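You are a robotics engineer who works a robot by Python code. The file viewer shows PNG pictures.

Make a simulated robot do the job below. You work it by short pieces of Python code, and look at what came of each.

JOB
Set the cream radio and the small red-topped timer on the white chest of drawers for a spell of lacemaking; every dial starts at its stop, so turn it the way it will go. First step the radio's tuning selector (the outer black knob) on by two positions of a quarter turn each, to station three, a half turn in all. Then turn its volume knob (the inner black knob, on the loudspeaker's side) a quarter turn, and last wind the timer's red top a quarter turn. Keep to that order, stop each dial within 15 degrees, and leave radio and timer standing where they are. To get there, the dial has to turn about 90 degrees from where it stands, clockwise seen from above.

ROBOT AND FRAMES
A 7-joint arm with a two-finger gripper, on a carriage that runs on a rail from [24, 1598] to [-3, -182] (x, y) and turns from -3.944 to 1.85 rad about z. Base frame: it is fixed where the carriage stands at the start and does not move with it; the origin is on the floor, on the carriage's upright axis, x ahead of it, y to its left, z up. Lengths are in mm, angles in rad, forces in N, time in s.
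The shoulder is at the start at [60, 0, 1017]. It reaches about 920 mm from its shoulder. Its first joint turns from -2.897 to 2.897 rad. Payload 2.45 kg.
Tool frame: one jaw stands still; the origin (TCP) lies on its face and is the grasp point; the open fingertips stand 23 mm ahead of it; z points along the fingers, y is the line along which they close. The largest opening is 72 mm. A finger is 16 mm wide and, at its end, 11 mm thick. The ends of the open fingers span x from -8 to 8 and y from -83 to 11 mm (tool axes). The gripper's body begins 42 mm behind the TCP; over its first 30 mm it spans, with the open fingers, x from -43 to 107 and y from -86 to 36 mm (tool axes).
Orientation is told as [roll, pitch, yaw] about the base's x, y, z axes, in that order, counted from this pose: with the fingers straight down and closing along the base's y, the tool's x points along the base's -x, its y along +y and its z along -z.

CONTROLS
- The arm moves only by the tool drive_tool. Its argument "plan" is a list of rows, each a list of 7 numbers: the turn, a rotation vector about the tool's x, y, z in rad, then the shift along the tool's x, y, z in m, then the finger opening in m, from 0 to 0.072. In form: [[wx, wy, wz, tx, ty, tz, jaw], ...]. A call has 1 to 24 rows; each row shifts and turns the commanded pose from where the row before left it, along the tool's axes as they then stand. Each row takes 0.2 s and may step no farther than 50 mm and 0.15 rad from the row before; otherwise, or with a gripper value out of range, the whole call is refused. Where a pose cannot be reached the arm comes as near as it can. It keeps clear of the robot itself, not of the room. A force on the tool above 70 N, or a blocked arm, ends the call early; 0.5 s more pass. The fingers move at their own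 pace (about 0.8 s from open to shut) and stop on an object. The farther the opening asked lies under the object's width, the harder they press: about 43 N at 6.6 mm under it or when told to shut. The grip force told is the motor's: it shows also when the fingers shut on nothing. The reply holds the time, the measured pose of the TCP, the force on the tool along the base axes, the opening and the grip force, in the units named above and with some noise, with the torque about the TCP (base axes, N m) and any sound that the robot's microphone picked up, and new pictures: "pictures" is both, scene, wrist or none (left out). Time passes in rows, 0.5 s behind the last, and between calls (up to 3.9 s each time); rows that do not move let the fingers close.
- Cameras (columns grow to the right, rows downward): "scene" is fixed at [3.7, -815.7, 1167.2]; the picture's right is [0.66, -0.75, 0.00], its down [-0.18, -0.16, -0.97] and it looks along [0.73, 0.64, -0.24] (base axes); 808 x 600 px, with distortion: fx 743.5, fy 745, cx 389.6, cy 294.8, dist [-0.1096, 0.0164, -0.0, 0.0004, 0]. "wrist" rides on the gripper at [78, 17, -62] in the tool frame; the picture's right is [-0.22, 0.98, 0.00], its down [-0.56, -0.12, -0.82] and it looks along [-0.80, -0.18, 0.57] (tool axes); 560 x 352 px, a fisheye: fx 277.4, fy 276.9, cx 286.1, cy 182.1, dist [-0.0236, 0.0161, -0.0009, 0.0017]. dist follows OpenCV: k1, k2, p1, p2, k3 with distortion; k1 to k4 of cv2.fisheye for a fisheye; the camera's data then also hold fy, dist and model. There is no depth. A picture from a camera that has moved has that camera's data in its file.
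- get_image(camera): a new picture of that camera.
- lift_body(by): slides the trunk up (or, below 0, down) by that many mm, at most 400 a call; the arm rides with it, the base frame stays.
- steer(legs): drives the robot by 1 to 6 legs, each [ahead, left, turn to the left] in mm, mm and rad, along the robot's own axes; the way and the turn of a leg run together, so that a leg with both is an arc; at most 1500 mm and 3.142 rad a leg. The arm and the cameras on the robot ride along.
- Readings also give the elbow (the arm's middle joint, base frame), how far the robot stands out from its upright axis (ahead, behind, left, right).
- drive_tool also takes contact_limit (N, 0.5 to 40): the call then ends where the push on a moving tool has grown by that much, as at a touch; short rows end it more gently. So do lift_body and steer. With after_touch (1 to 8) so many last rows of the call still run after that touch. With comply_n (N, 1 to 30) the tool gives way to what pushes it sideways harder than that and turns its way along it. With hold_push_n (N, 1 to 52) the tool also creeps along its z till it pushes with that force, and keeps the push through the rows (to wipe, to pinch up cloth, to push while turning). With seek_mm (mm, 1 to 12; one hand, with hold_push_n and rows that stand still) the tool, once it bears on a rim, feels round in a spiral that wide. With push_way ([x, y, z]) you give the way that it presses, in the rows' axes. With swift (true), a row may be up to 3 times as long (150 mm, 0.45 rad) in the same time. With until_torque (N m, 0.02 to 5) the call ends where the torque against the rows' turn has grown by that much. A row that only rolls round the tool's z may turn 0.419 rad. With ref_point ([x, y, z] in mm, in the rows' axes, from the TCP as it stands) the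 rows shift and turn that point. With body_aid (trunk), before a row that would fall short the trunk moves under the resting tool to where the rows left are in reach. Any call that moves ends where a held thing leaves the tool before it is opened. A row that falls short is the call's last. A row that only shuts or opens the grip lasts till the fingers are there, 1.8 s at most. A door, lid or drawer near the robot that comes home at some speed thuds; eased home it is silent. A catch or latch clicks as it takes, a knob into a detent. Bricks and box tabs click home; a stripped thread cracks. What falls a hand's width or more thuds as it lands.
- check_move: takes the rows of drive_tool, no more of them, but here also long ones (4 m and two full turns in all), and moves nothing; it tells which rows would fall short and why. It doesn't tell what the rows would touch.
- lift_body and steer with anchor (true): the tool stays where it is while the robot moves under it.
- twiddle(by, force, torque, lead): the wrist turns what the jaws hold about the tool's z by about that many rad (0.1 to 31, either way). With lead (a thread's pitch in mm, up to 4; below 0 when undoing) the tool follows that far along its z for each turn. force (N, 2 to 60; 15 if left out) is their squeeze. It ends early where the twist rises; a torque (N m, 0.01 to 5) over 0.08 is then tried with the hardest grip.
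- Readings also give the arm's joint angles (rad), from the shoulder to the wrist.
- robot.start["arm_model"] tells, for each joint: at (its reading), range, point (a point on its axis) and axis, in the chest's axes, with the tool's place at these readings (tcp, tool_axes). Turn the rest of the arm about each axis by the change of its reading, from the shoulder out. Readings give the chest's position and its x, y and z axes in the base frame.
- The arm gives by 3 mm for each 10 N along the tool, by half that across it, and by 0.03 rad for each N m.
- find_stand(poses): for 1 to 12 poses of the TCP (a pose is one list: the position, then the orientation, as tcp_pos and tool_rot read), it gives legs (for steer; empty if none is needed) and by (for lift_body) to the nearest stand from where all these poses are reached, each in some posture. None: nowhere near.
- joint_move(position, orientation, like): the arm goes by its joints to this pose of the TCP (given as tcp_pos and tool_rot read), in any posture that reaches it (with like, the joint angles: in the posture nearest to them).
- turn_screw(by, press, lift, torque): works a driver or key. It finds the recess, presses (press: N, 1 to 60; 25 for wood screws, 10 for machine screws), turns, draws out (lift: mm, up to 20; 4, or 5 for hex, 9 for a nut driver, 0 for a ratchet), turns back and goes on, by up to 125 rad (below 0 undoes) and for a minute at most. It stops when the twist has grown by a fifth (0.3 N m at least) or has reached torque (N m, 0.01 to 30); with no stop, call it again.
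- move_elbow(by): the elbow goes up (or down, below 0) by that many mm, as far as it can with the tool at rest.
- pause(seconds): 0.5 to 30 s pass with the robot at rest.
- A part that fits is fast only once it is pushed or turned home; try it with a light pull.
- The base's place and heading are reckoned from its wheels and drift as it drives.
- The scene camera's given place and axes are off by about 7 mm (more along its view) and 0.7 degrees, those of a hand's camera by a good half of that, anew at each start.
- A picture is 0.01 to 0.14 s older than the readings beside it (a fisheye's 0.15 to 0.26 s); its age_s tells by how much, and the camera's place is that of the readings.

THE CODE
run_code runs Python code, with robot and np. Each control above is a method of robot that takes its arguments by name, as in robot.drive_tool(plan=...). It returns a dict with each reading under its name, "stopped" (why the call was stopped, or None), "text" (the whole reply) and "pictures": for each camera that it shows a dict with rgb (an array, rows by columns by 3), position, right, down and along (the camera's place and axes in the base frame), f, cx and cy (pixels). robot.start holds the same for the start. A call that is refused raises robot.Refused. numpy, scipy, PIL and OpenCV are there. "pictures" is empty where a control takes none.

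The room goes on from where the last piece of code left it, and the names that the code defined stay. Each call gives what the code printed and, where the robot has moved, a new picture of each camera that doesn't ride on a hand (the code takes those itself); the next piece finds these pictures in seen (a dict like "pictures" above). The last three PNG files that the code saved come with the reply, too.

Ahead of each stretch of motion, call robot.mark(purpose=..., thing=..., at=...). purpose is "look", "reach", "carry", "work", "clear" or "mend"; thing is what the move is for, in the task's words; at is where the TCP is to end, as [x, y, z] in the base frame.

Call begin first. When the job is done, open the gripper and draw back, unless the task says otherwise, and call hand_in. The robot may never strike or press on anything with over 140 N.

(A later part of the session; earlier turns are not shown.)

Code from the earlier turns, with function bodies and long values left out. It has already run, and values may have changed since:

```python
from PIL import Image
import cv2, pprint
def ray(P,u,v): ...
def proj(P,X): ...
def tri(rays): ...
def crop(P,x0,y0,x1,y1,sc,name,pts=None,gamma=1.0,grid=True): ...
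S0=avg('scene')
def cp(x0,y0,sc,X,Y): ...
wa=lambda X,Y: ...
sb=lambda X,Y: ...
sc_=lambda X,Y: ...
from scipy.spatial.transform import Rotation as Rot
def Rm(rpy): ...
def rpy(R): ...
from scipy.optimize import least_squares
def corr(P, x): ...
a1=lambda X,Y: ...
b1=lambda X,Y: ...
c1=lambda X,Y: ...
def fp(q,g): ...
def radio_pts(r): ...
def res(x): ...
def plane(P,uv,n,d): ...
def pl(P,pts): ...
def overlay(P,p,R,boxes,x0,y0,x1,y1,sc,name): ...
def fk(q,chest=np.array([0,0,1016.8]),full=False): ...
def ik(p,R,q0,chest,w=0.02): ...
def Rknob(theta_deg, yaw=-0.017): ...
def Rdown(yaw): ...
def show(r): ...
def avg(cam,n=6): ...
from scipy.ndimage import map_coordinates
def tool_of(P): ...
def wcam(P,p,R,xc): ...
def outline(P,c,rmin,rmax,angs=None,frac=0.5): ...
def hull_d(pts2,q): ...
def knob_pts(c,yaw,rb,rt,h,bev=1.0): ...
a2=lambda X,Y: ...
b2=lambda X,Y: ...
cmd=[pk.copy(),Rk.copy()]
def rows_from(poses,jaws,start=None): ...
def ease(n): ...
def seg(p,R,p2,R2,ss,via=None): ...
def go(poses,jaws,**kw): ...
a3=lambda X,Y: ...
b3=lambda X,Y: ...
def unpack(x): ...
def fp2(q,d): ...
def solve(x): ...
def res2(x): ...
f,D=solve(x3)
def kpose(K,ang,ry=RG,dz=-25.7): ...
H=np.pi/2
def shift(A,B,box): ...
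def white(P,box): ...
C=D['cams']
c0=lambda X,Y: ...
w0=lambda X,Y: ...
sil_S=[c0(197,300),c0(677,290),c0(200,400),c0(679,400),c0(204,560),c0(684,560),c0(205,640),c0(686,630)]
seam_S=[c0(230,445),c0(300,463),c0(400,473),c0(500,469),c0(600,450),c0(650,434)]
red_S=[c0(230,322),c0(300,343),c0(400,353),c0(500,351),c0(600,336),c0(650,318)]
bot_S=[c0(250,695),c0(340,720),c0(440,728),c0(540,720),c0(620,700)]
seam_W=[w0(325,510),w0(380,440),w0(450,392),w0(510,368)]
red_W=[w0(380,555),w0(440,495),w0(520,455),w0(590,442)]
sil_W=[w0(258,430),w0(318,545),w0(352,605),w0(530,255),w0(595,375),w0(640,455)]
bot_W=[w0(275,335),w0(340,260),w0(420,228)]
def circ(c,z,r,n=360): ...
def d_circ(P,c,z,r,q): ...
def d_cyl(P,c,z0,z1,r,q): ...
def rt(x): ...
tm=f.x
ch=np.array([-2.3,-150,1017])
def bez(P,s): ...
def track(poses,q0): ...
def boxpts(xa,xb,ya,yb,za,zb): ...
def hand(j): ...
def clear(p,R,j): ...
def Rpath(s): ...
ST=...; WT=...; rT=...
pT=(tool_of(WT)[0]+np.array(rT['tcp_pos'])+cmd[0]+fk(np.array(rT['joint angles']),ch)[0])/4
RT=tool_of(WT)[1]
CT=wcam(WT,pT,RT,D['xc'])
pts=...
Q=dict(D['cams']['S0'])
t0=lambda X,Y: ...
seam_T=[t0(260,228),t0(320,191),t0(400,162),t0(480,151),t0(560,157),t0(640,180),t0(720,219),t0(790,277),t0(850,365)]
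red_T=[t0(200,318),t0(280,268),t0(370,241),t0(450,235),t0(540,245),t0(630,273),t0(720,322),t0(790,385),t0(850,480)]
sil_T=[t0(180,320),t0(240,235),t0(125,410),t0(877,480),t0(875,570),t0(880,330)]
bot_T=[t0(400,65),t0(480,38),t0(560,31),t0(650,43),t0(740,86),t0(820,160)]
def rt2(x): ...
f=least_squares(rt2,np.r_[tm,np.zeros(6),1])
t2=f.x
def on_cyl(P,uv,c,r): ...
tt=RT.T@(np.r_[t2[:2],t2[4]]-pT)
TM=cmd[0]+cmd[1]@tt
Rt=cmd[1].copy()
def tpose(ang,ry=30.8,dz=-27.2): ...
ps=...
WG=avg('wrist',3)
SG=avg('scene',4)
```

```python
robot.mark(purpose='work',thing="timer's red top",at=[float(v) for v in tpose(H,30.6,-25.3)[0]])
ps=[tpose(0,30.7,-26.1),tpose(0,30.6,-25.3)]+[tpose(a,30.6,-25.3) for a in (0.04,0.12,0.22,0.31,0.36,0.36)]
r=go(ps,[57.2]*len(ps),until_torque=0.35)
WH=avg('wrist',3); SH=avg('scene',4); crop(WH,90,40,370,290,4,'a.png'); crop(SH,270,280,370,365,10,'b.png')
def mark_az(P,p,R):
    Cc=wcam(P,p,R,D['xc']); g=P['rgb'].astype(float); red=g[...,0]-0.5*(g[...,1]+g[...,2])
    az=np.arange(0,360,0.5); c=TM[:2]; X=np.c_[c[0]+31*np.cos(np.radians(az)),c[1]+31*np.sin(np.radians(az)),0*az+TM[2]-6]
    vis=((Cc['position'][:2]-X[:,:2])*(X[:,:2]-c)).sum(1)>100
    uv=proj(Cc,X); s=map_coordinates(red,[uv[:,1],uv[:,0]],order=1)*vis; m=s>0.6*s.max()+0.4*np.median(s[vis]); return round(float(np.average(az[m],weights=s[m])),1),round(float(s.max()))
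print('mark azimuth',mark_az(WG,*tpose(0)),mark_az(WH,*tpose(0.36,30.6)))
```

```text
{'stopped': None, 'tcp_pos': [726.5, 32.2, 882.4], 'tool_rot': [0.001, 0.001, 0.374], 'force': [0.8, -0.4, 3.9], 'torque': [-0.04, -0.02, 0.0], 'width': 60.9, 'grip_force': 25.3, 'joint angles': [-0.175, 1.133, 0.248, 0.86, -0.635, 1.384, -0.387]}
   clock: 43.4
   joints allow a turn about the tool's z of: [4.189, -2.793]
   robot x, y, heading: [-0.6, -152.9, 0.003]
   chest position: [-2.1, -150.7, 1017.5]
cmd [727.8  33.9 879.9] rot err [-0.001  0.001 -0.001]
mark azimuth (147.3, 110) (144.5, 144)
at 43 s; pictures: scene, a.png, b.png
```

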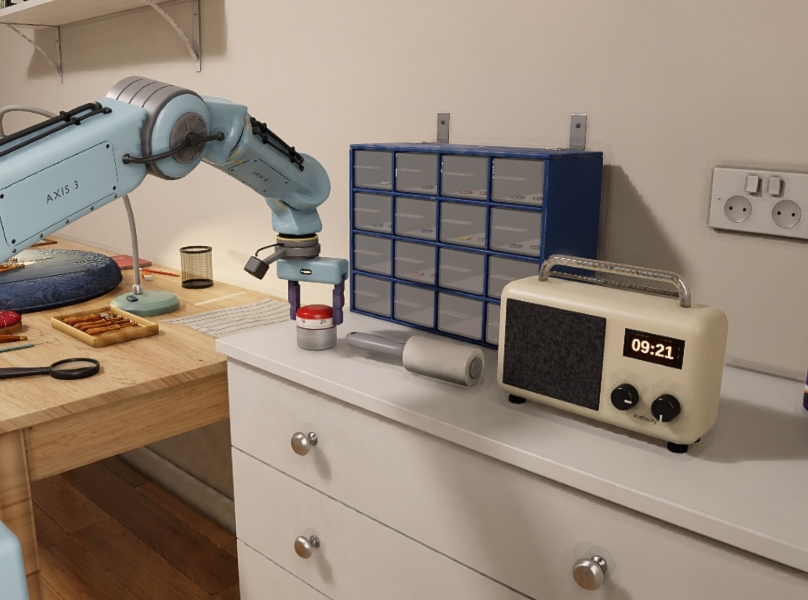

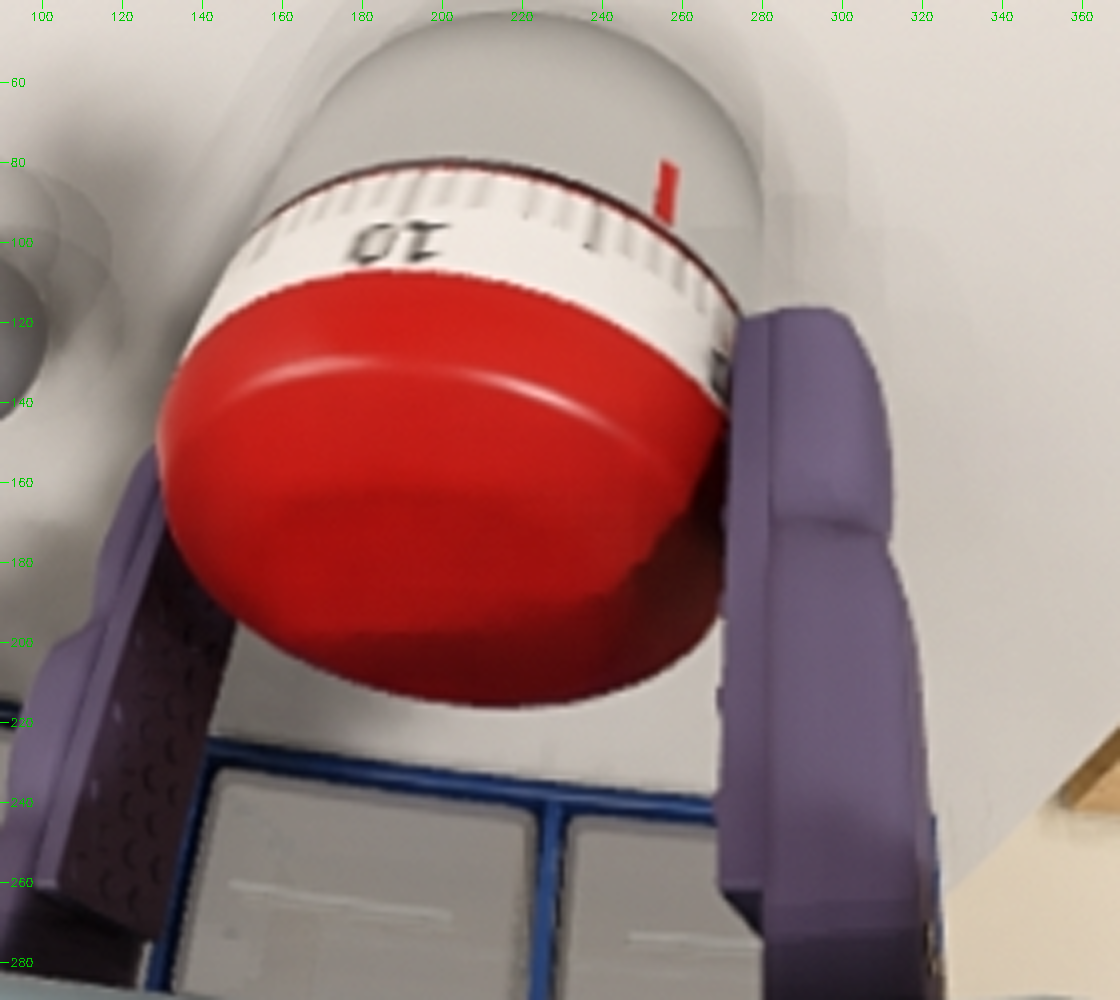

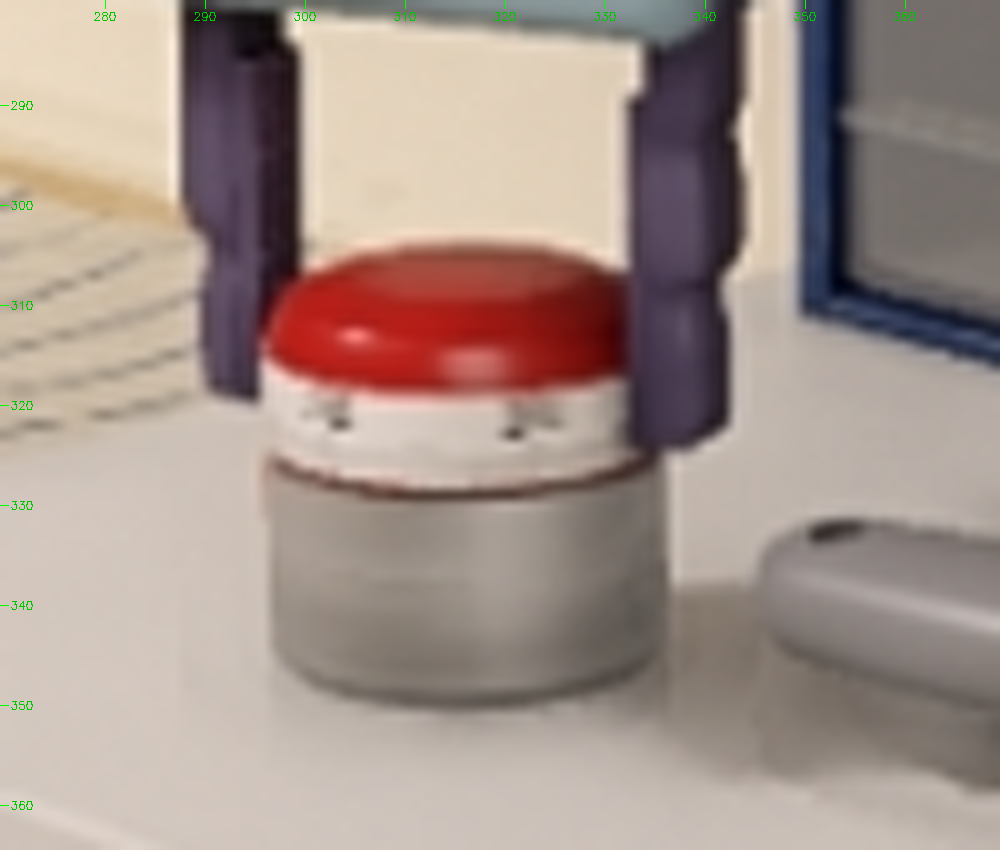

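```python
aa=list(0.36+np.cumsum([0.06,0.12]+[0.14]*6+[0.12]))+[H,H]; print(np.round(aa,2))
r=go([tpose(a,30.6,-24.6) for a in aa],[57.2]*len(aa),until_torque=0.35)
WI=avg('wrist',3); SI=avg('scene',4); crop(WI,90,40,370,290,4,'a.png'); crop(SI,270,280,370,365,10,'b.png')
print('mark azimuth',mark_az(WI,*tpose(H,30.6)))
Cc=wcam(WI,*tpose(H,30.6),D['xc']); 
def unwrap(P,Cc,name):
    az=np.radians(np.arange(40,220,0.18)); zz=np.arange(22,-22,-0.1)
    A,Z=np.meshgrid(az,zz); X=np.c_[TM[0]+30.7*np.cos(A.ravel()),TM[1]+30.7*np.sin(A.ravel()),TM[2]+Z.ravel()]
    uv=proj(Cc,X).reshape(*A.shape,2).astype(np.float32); im=cv2.remap(P['rgb'],uv[...,0],uv[...,1],cv2.INTER_CUBIC)
    for a in range(40,220,10): x=int((a-40)/0.18); cv2.line(im,(x,425),(x,440),(0,255,0),1); cv2.putText(im,str(a),(x-10,420),0,0.4,(0,150,0),1)
    Image.fromarray(im).save(name)
unwrap(WI,Cc,'c.png')
```

```text
[0.42 0.54 0.68 0.82 0.96 1.1  1.24 1.38 1.5  1.57 1.57]
{'stopped': None, 'tcp_pos': [761.4, 23.9, 882.0], 'tool_rot': [0.002, 0.001, -0.837], 'force': [1.4, 0.0, 5.3], 'torque': [0.04, 0.02, -0.02], 'width': 60.9, 'grip_force': 25.3, 'joint angles': [-0.241, 1.288, 0.012, 0.49, -0.499, 1.628, 0.597]}
   clock: 45.7
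   joints allow a turn about the tool's z of: [2.443, -3.665]
   robot x, y, heading: [-0.6, -152.8, 0.003]
   chest position: [-2.4, -150.6, 1017.6]
cmd [761.7  25.9 879.2] rot err [-0.002  0.001 -0.001]
mark azimuth (142.2, 81)
at 46 s; pictures: scene, a.png, b.png, c.png
```

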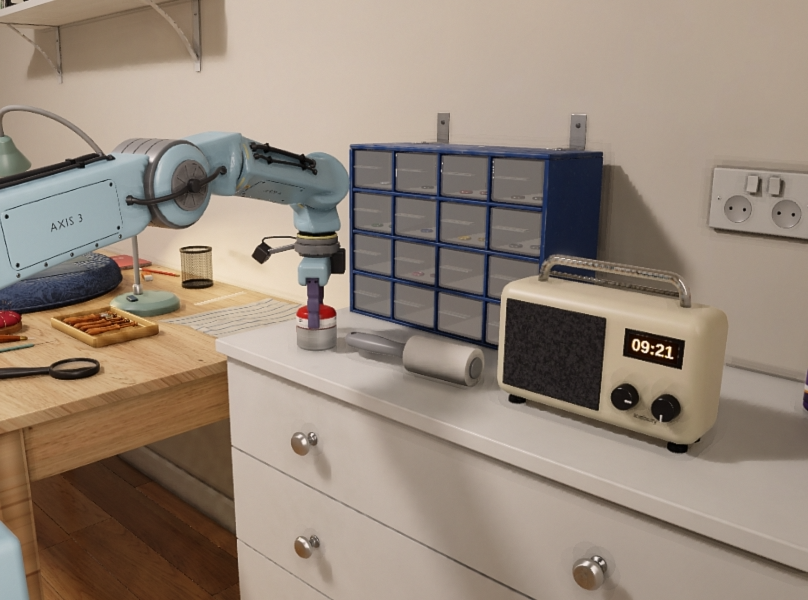

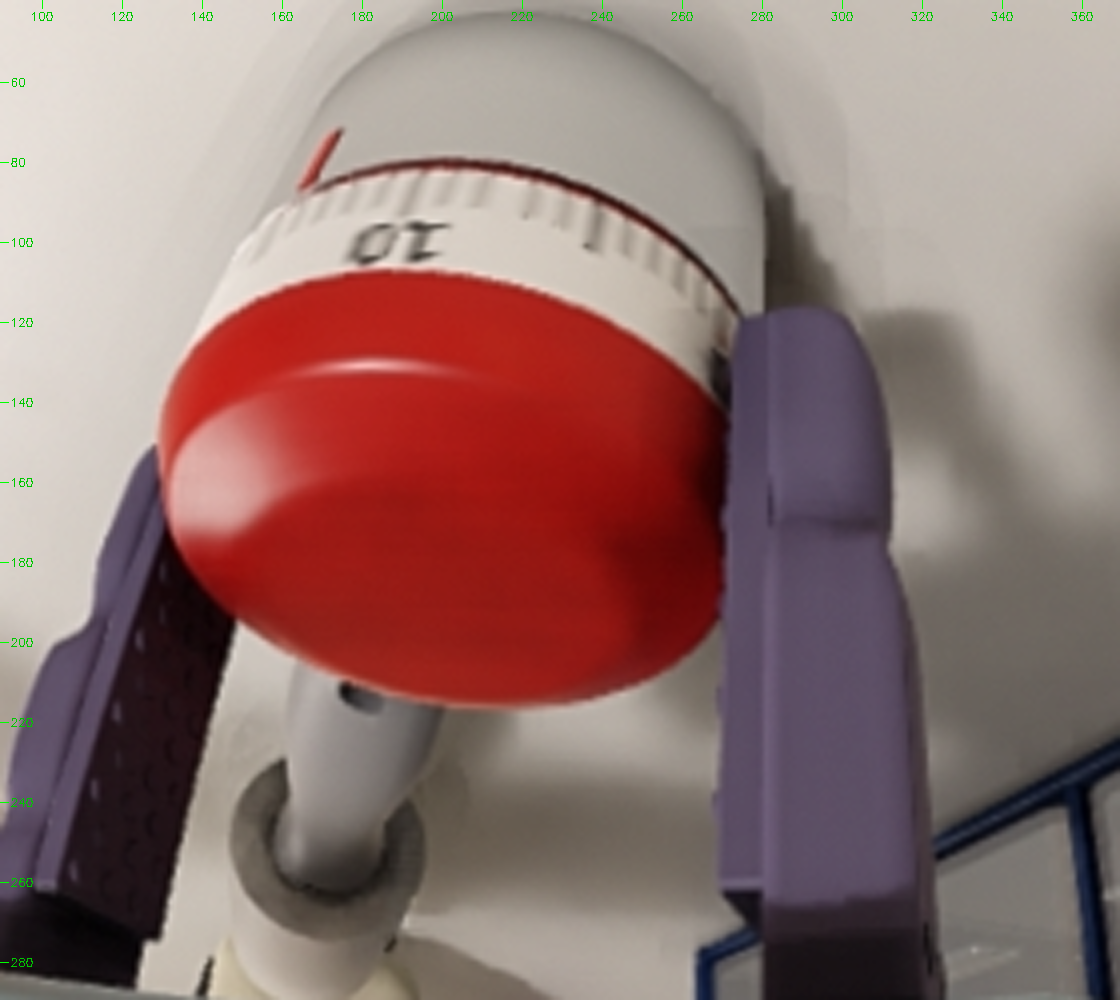

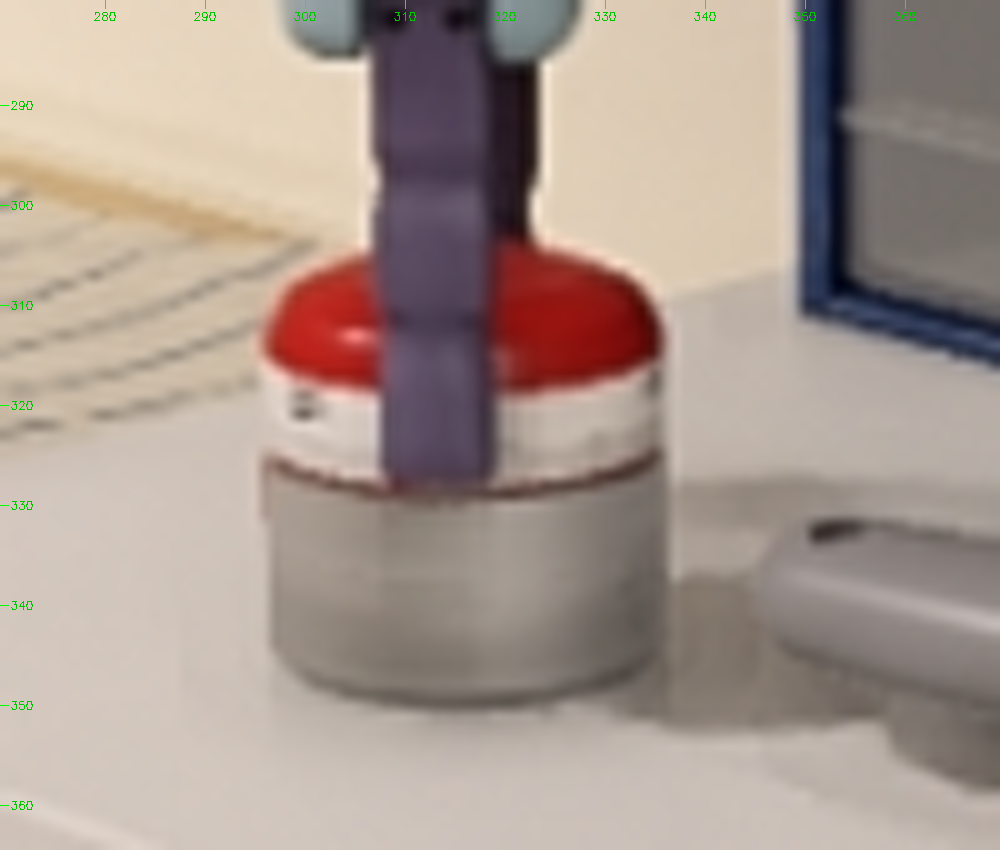

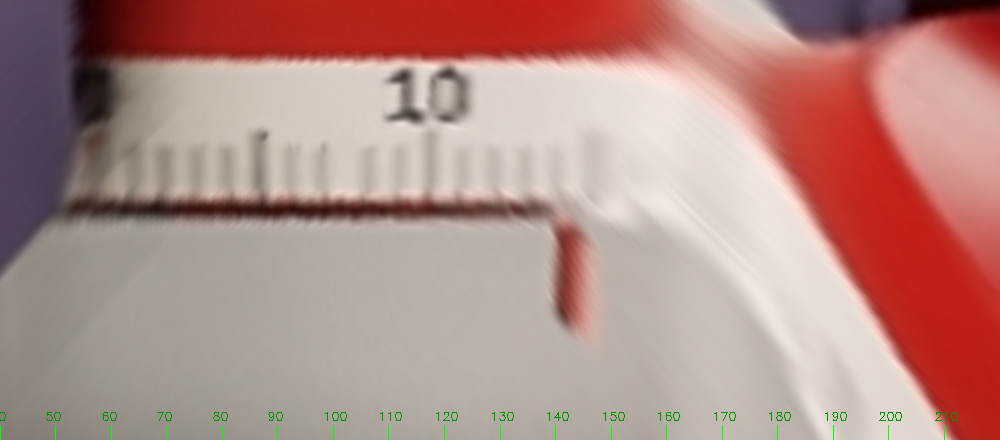

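```python
AF=H+0.075
pe,Re=tpose(AF,34.5,-27.4); pend=np.array([715,85,985.])
ps1=[tpose(H+0.045,30.6,-24.6),tpose(AF,30.6,-24.6)]
ps2=[tpose(AF,30.6,-27.2),tpose(AF,31.5,-27.3),(pe,Re)]+[(bez([pe,pe+Re@[14,0,-45],pend],s),Re) for s in ease(7)]
js2=[57.2,72,72]+[72]*7
print([ (Re.T@(TM-p)).round(0) for p,_ in ps2])
print(track(ps1+ps2,np.array(r['joint angles'])).round(2))
c=robot.check_move(plan=rows_from(ps1+ps2,[57.2]*2+js2)); print(c['text'])
if 'every row' in c['text']:
    robot.mark(purpose='work',thing="timer's red top",at=[float(v) for v in ps1[-1][0]])
    r=go(ps1,[57.2]*2)
    robot.mark(purpose='clear',thing="timer's red top",at=[float(v) for v in pend])
    r=go(ps2,js2)
    rE=robot.pause(seconds=0.5)
    WE=avg('wrist'); SE=avg('scene'); crop(WE,180,40,310,160,8,'a.png'); crop(SE,270,280,370,365,10,'b.png')
    unwrap(WE,wcam(WE,*tool_of(WE),D['xc']),'c.png')
```

```text
[array([ -0., -31.,  27.]), array([  0., -32.,  27.]), array([ -0., -34.,  27.]), array([ -3., -34.,  36.]), array([-10., -34.,  50.]), array([-20., -34.,  67.]), array([-34., -33.,  85.]), array([-50., -32., 103.]), array([-65., -31., 119.]), array([-78., -30., 130.])]
[[-0.24  1.3   0.01  0.48 -0.49  1.63  0.64  0.  ]
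 [-0.24  1.3   0.    0.47 -0.49  1.64  0.66  0.  ]
 [-0.24  1.3   0.    0.47 -0.49  1.65  0.66  0.  ]
 [-0.24  1.31 -0.    0.45 -0.5   1.66  0.65  0.  ]
 [-0.25  1.34 -0.01  0.37 -0.51  1.72  0.63  0.01]
 [-0.25  1.32 -0.01  0.39 -0.51  1.72  0.63  0.  ]
 [-0.26  1.28 -0.01  0.44 -0.51  1.71  0.65  0.  ]
 [-0.27  1.23 -0.01  0.49 -0.51  1.7   0.66  0.  ]
 [-0.29  1.18 -0.01  0.55 -0.5   1.69  0.68  0.  ]
 [-0.31  1.13 -0.01  0.61 -0.5   1.68  0.71  0.  ]
 [-0.33  1.09 -0.01  0.66 -0.5   1.68  0.73  0.  ]
 [-0.35  1.06 -0.01  0.68 -0.5   1.68  0.74  0.  ]]
every row is in reach
{'stopped': None, 'tcp_pos': [762.3, 22.2, 883.0], 'tool_rot': [0.0, 0.003, -0.909], 'force': [-1.5, 0.8, 4.2], 'torque': [-0.06, 0.06, -0.06], 'width': 60.9, 'grip_force': 25.6, 'joint angles': [-0.243, 1.304, -0.002, 0.456, -0.496, 1.656, 0.653]}
   clock: 46.4
   joints allow a turn about the tool's z of: [2.443, -3.665]
   robot x, y, heading: [-0.6, -152.9, 0.003]
   chest position: [-2.3, -150.6, 1017.5]
cmd [763.2  24.2 879.2] rot err [ 0.     0.003 -0.004]
{'stopped': None, 'tcp_pos': [715.8, 83.7, 986.3], 'tool_rot': [0.002, -0.001, -0.912], 'force': [0.8, 0.4, -0.1], 'torque': [-0.02, 0.06, -0.01], 'width': 71.8, 'grip_force': 0.2, 'joint angles': [-0.326, 1.054, 0.052, 0.686, -0.555, 1.679, 0.763]}
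   clock: 49.0
   joints allow a turn about the tool's z of: [2.443, -3.84]
   robot x, y, heading: [-0.6, -152.9, 0.003]
   chest position: [-2.8, -150.5, 1017.8]
cmd [715.  85. 985.] rot err [-0.002 -0.001 -0.001]
at 49 s; pictures: scene, a.png, b.png, c.png
```

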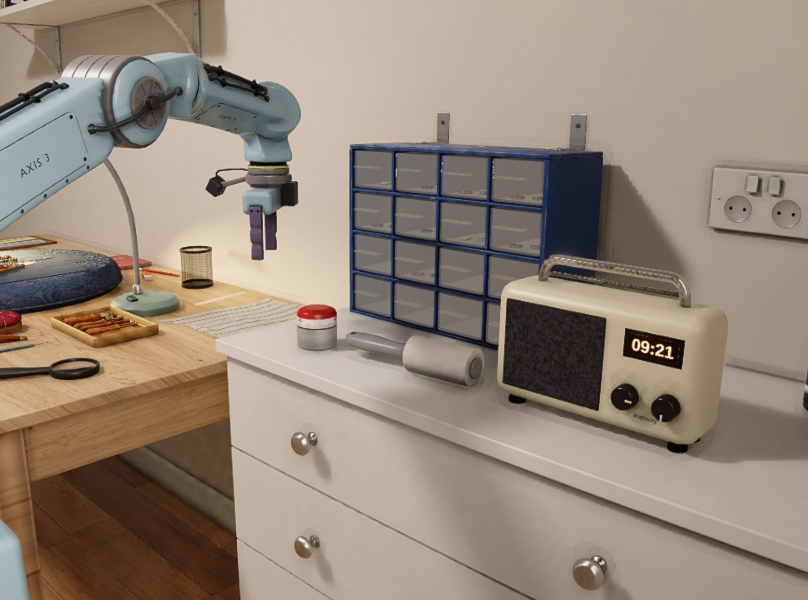

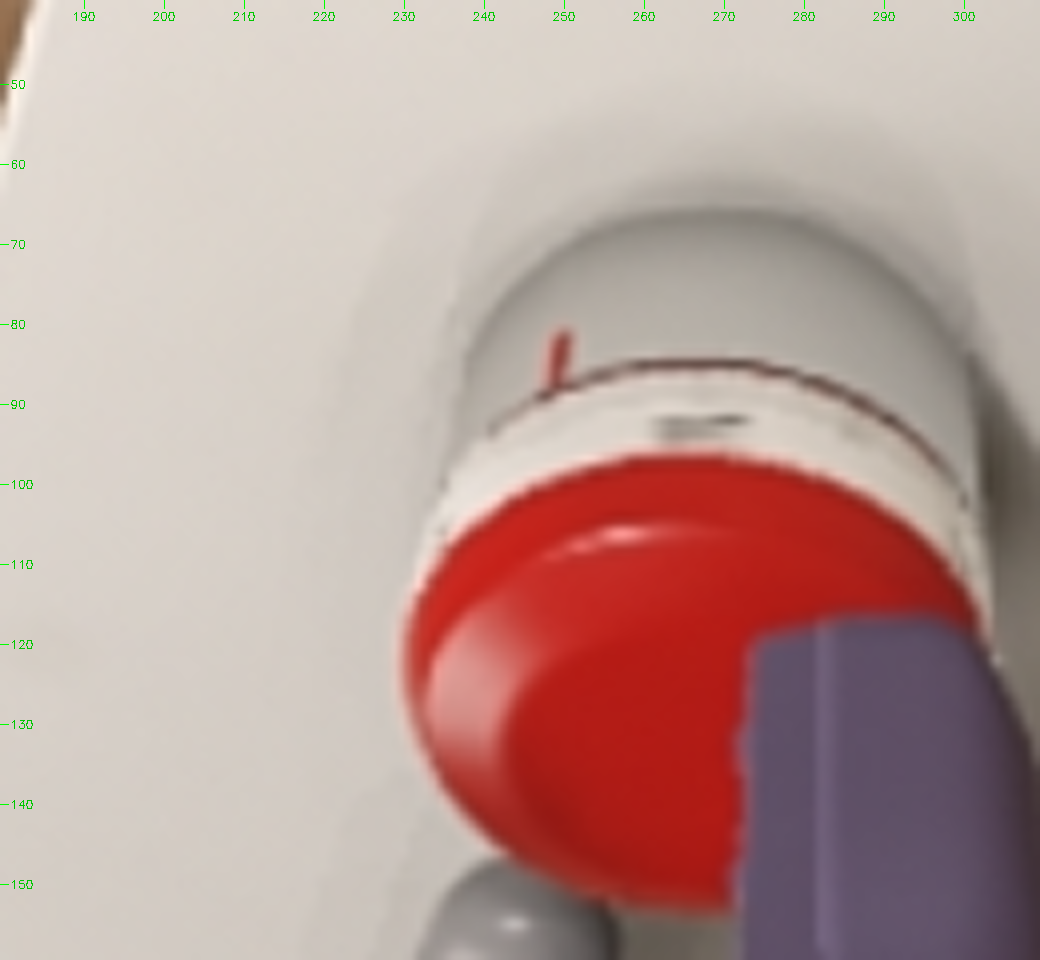

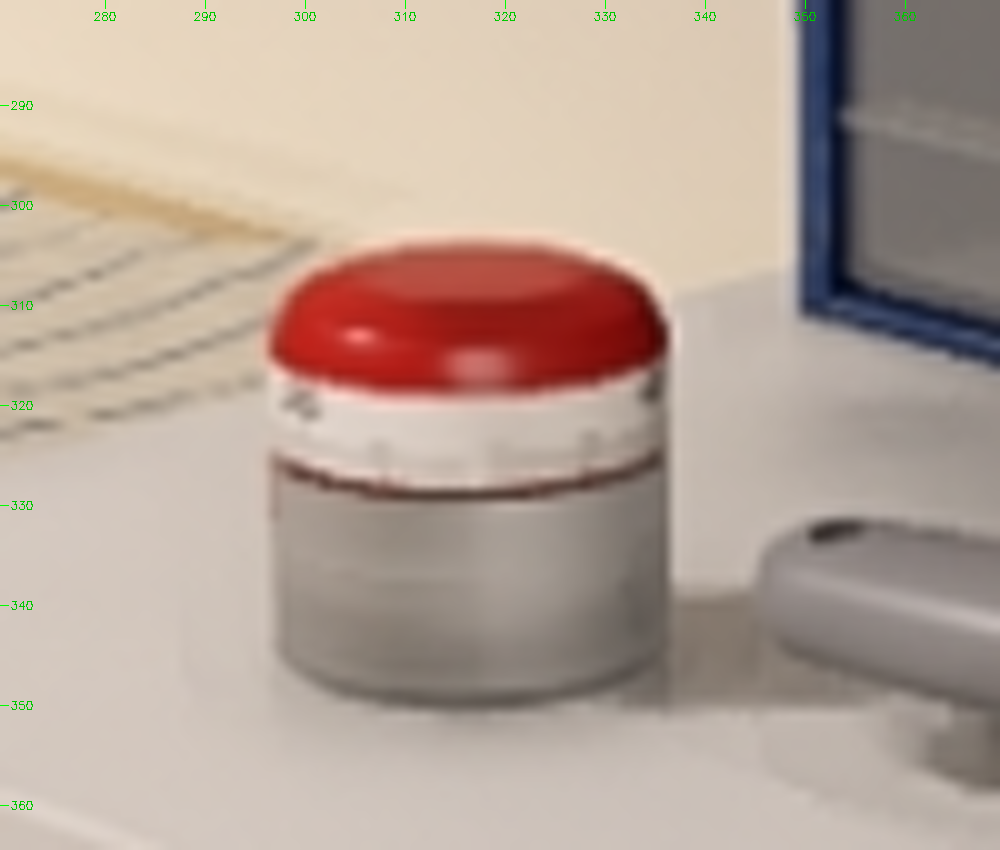

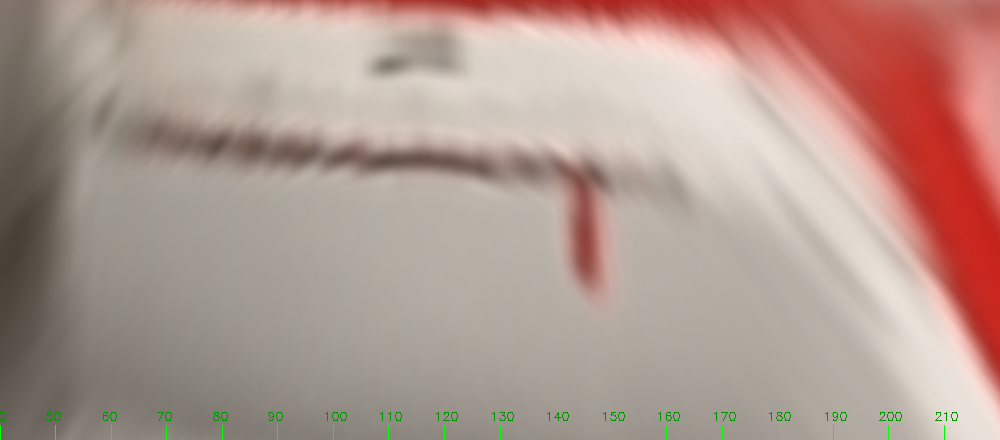

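```python
for nm,b in dict(handleR=(655,262,700,312),grille=(497,290,560,400),foot=(660,432,705,460),timer=(292,330,340,355),roller=(345,328,486,390)).items(): print(nm,shift(S0,SE,b))
Cs=D['cams']['S0']; yw=D['r'][3]; n=np.array([np.cos(yw),np.sin(yw),0]); rgt=np.array([np.sin(yw),-np.cos(yw),0])
for nm in ('tun','vol'):
    c=D['kc'][nm]-n*(D['k'][5]+0.4); out=[]
    for P in (S0,SE):
        g=P['rgb'].astype(float).mean(2); az=np.arange(-45,315,1.); s=[]
        for a in np.radians(az):
            uv=proj(Cs,c+np.outer(np.linspace(5,9.5,8),np.cos(a)*np.array([0,0,1])+np.sin(a)*rgt)); s.append(map_coordinates(g,[uv[:,1],uv[:,0]],order=1).mean())
        s=np.array(s); m=s>0.5*(s.max()+np.median(s)); out.append(round(float(np.average(az[m],weights=s[m])),1))
    print(nm,'pointer, clockwise from up: start, end',out)
crop(SE,595,320,715,460,6,'a.png',gamma=0.6)
```

```text
handleR (array([ 0.31, -0.06], dtype=float32), 0.936)
grille (array([0.15, 0.08], dtype=float32), 0.986)
foot (array([ 0.43, -0.1 ], dtype=float32), 0.988)
timer (array([0.54, 0.07], dtype=float32), 0.991)
roller (array([0.02, 0.36], dtype=float32), 0.862)
tun pointer, clockwise from up: start, end [-5.6, 181.2]
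vol pointer, clockwise from up: start, end [-5.6, 93.4]
at 49 s; pictures: a.png
```

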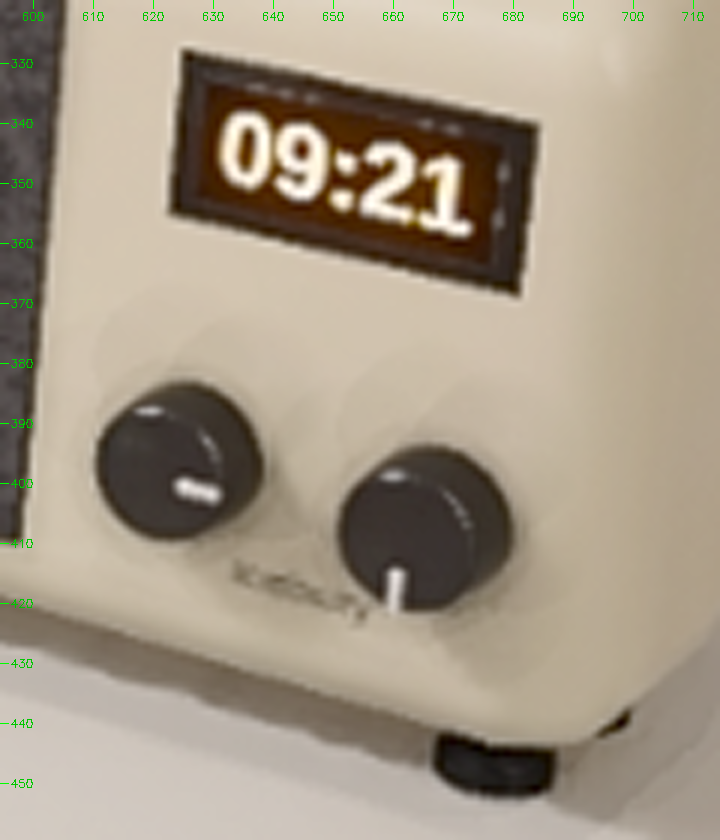

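Request:
hand_in()

```text
Handed in.
```

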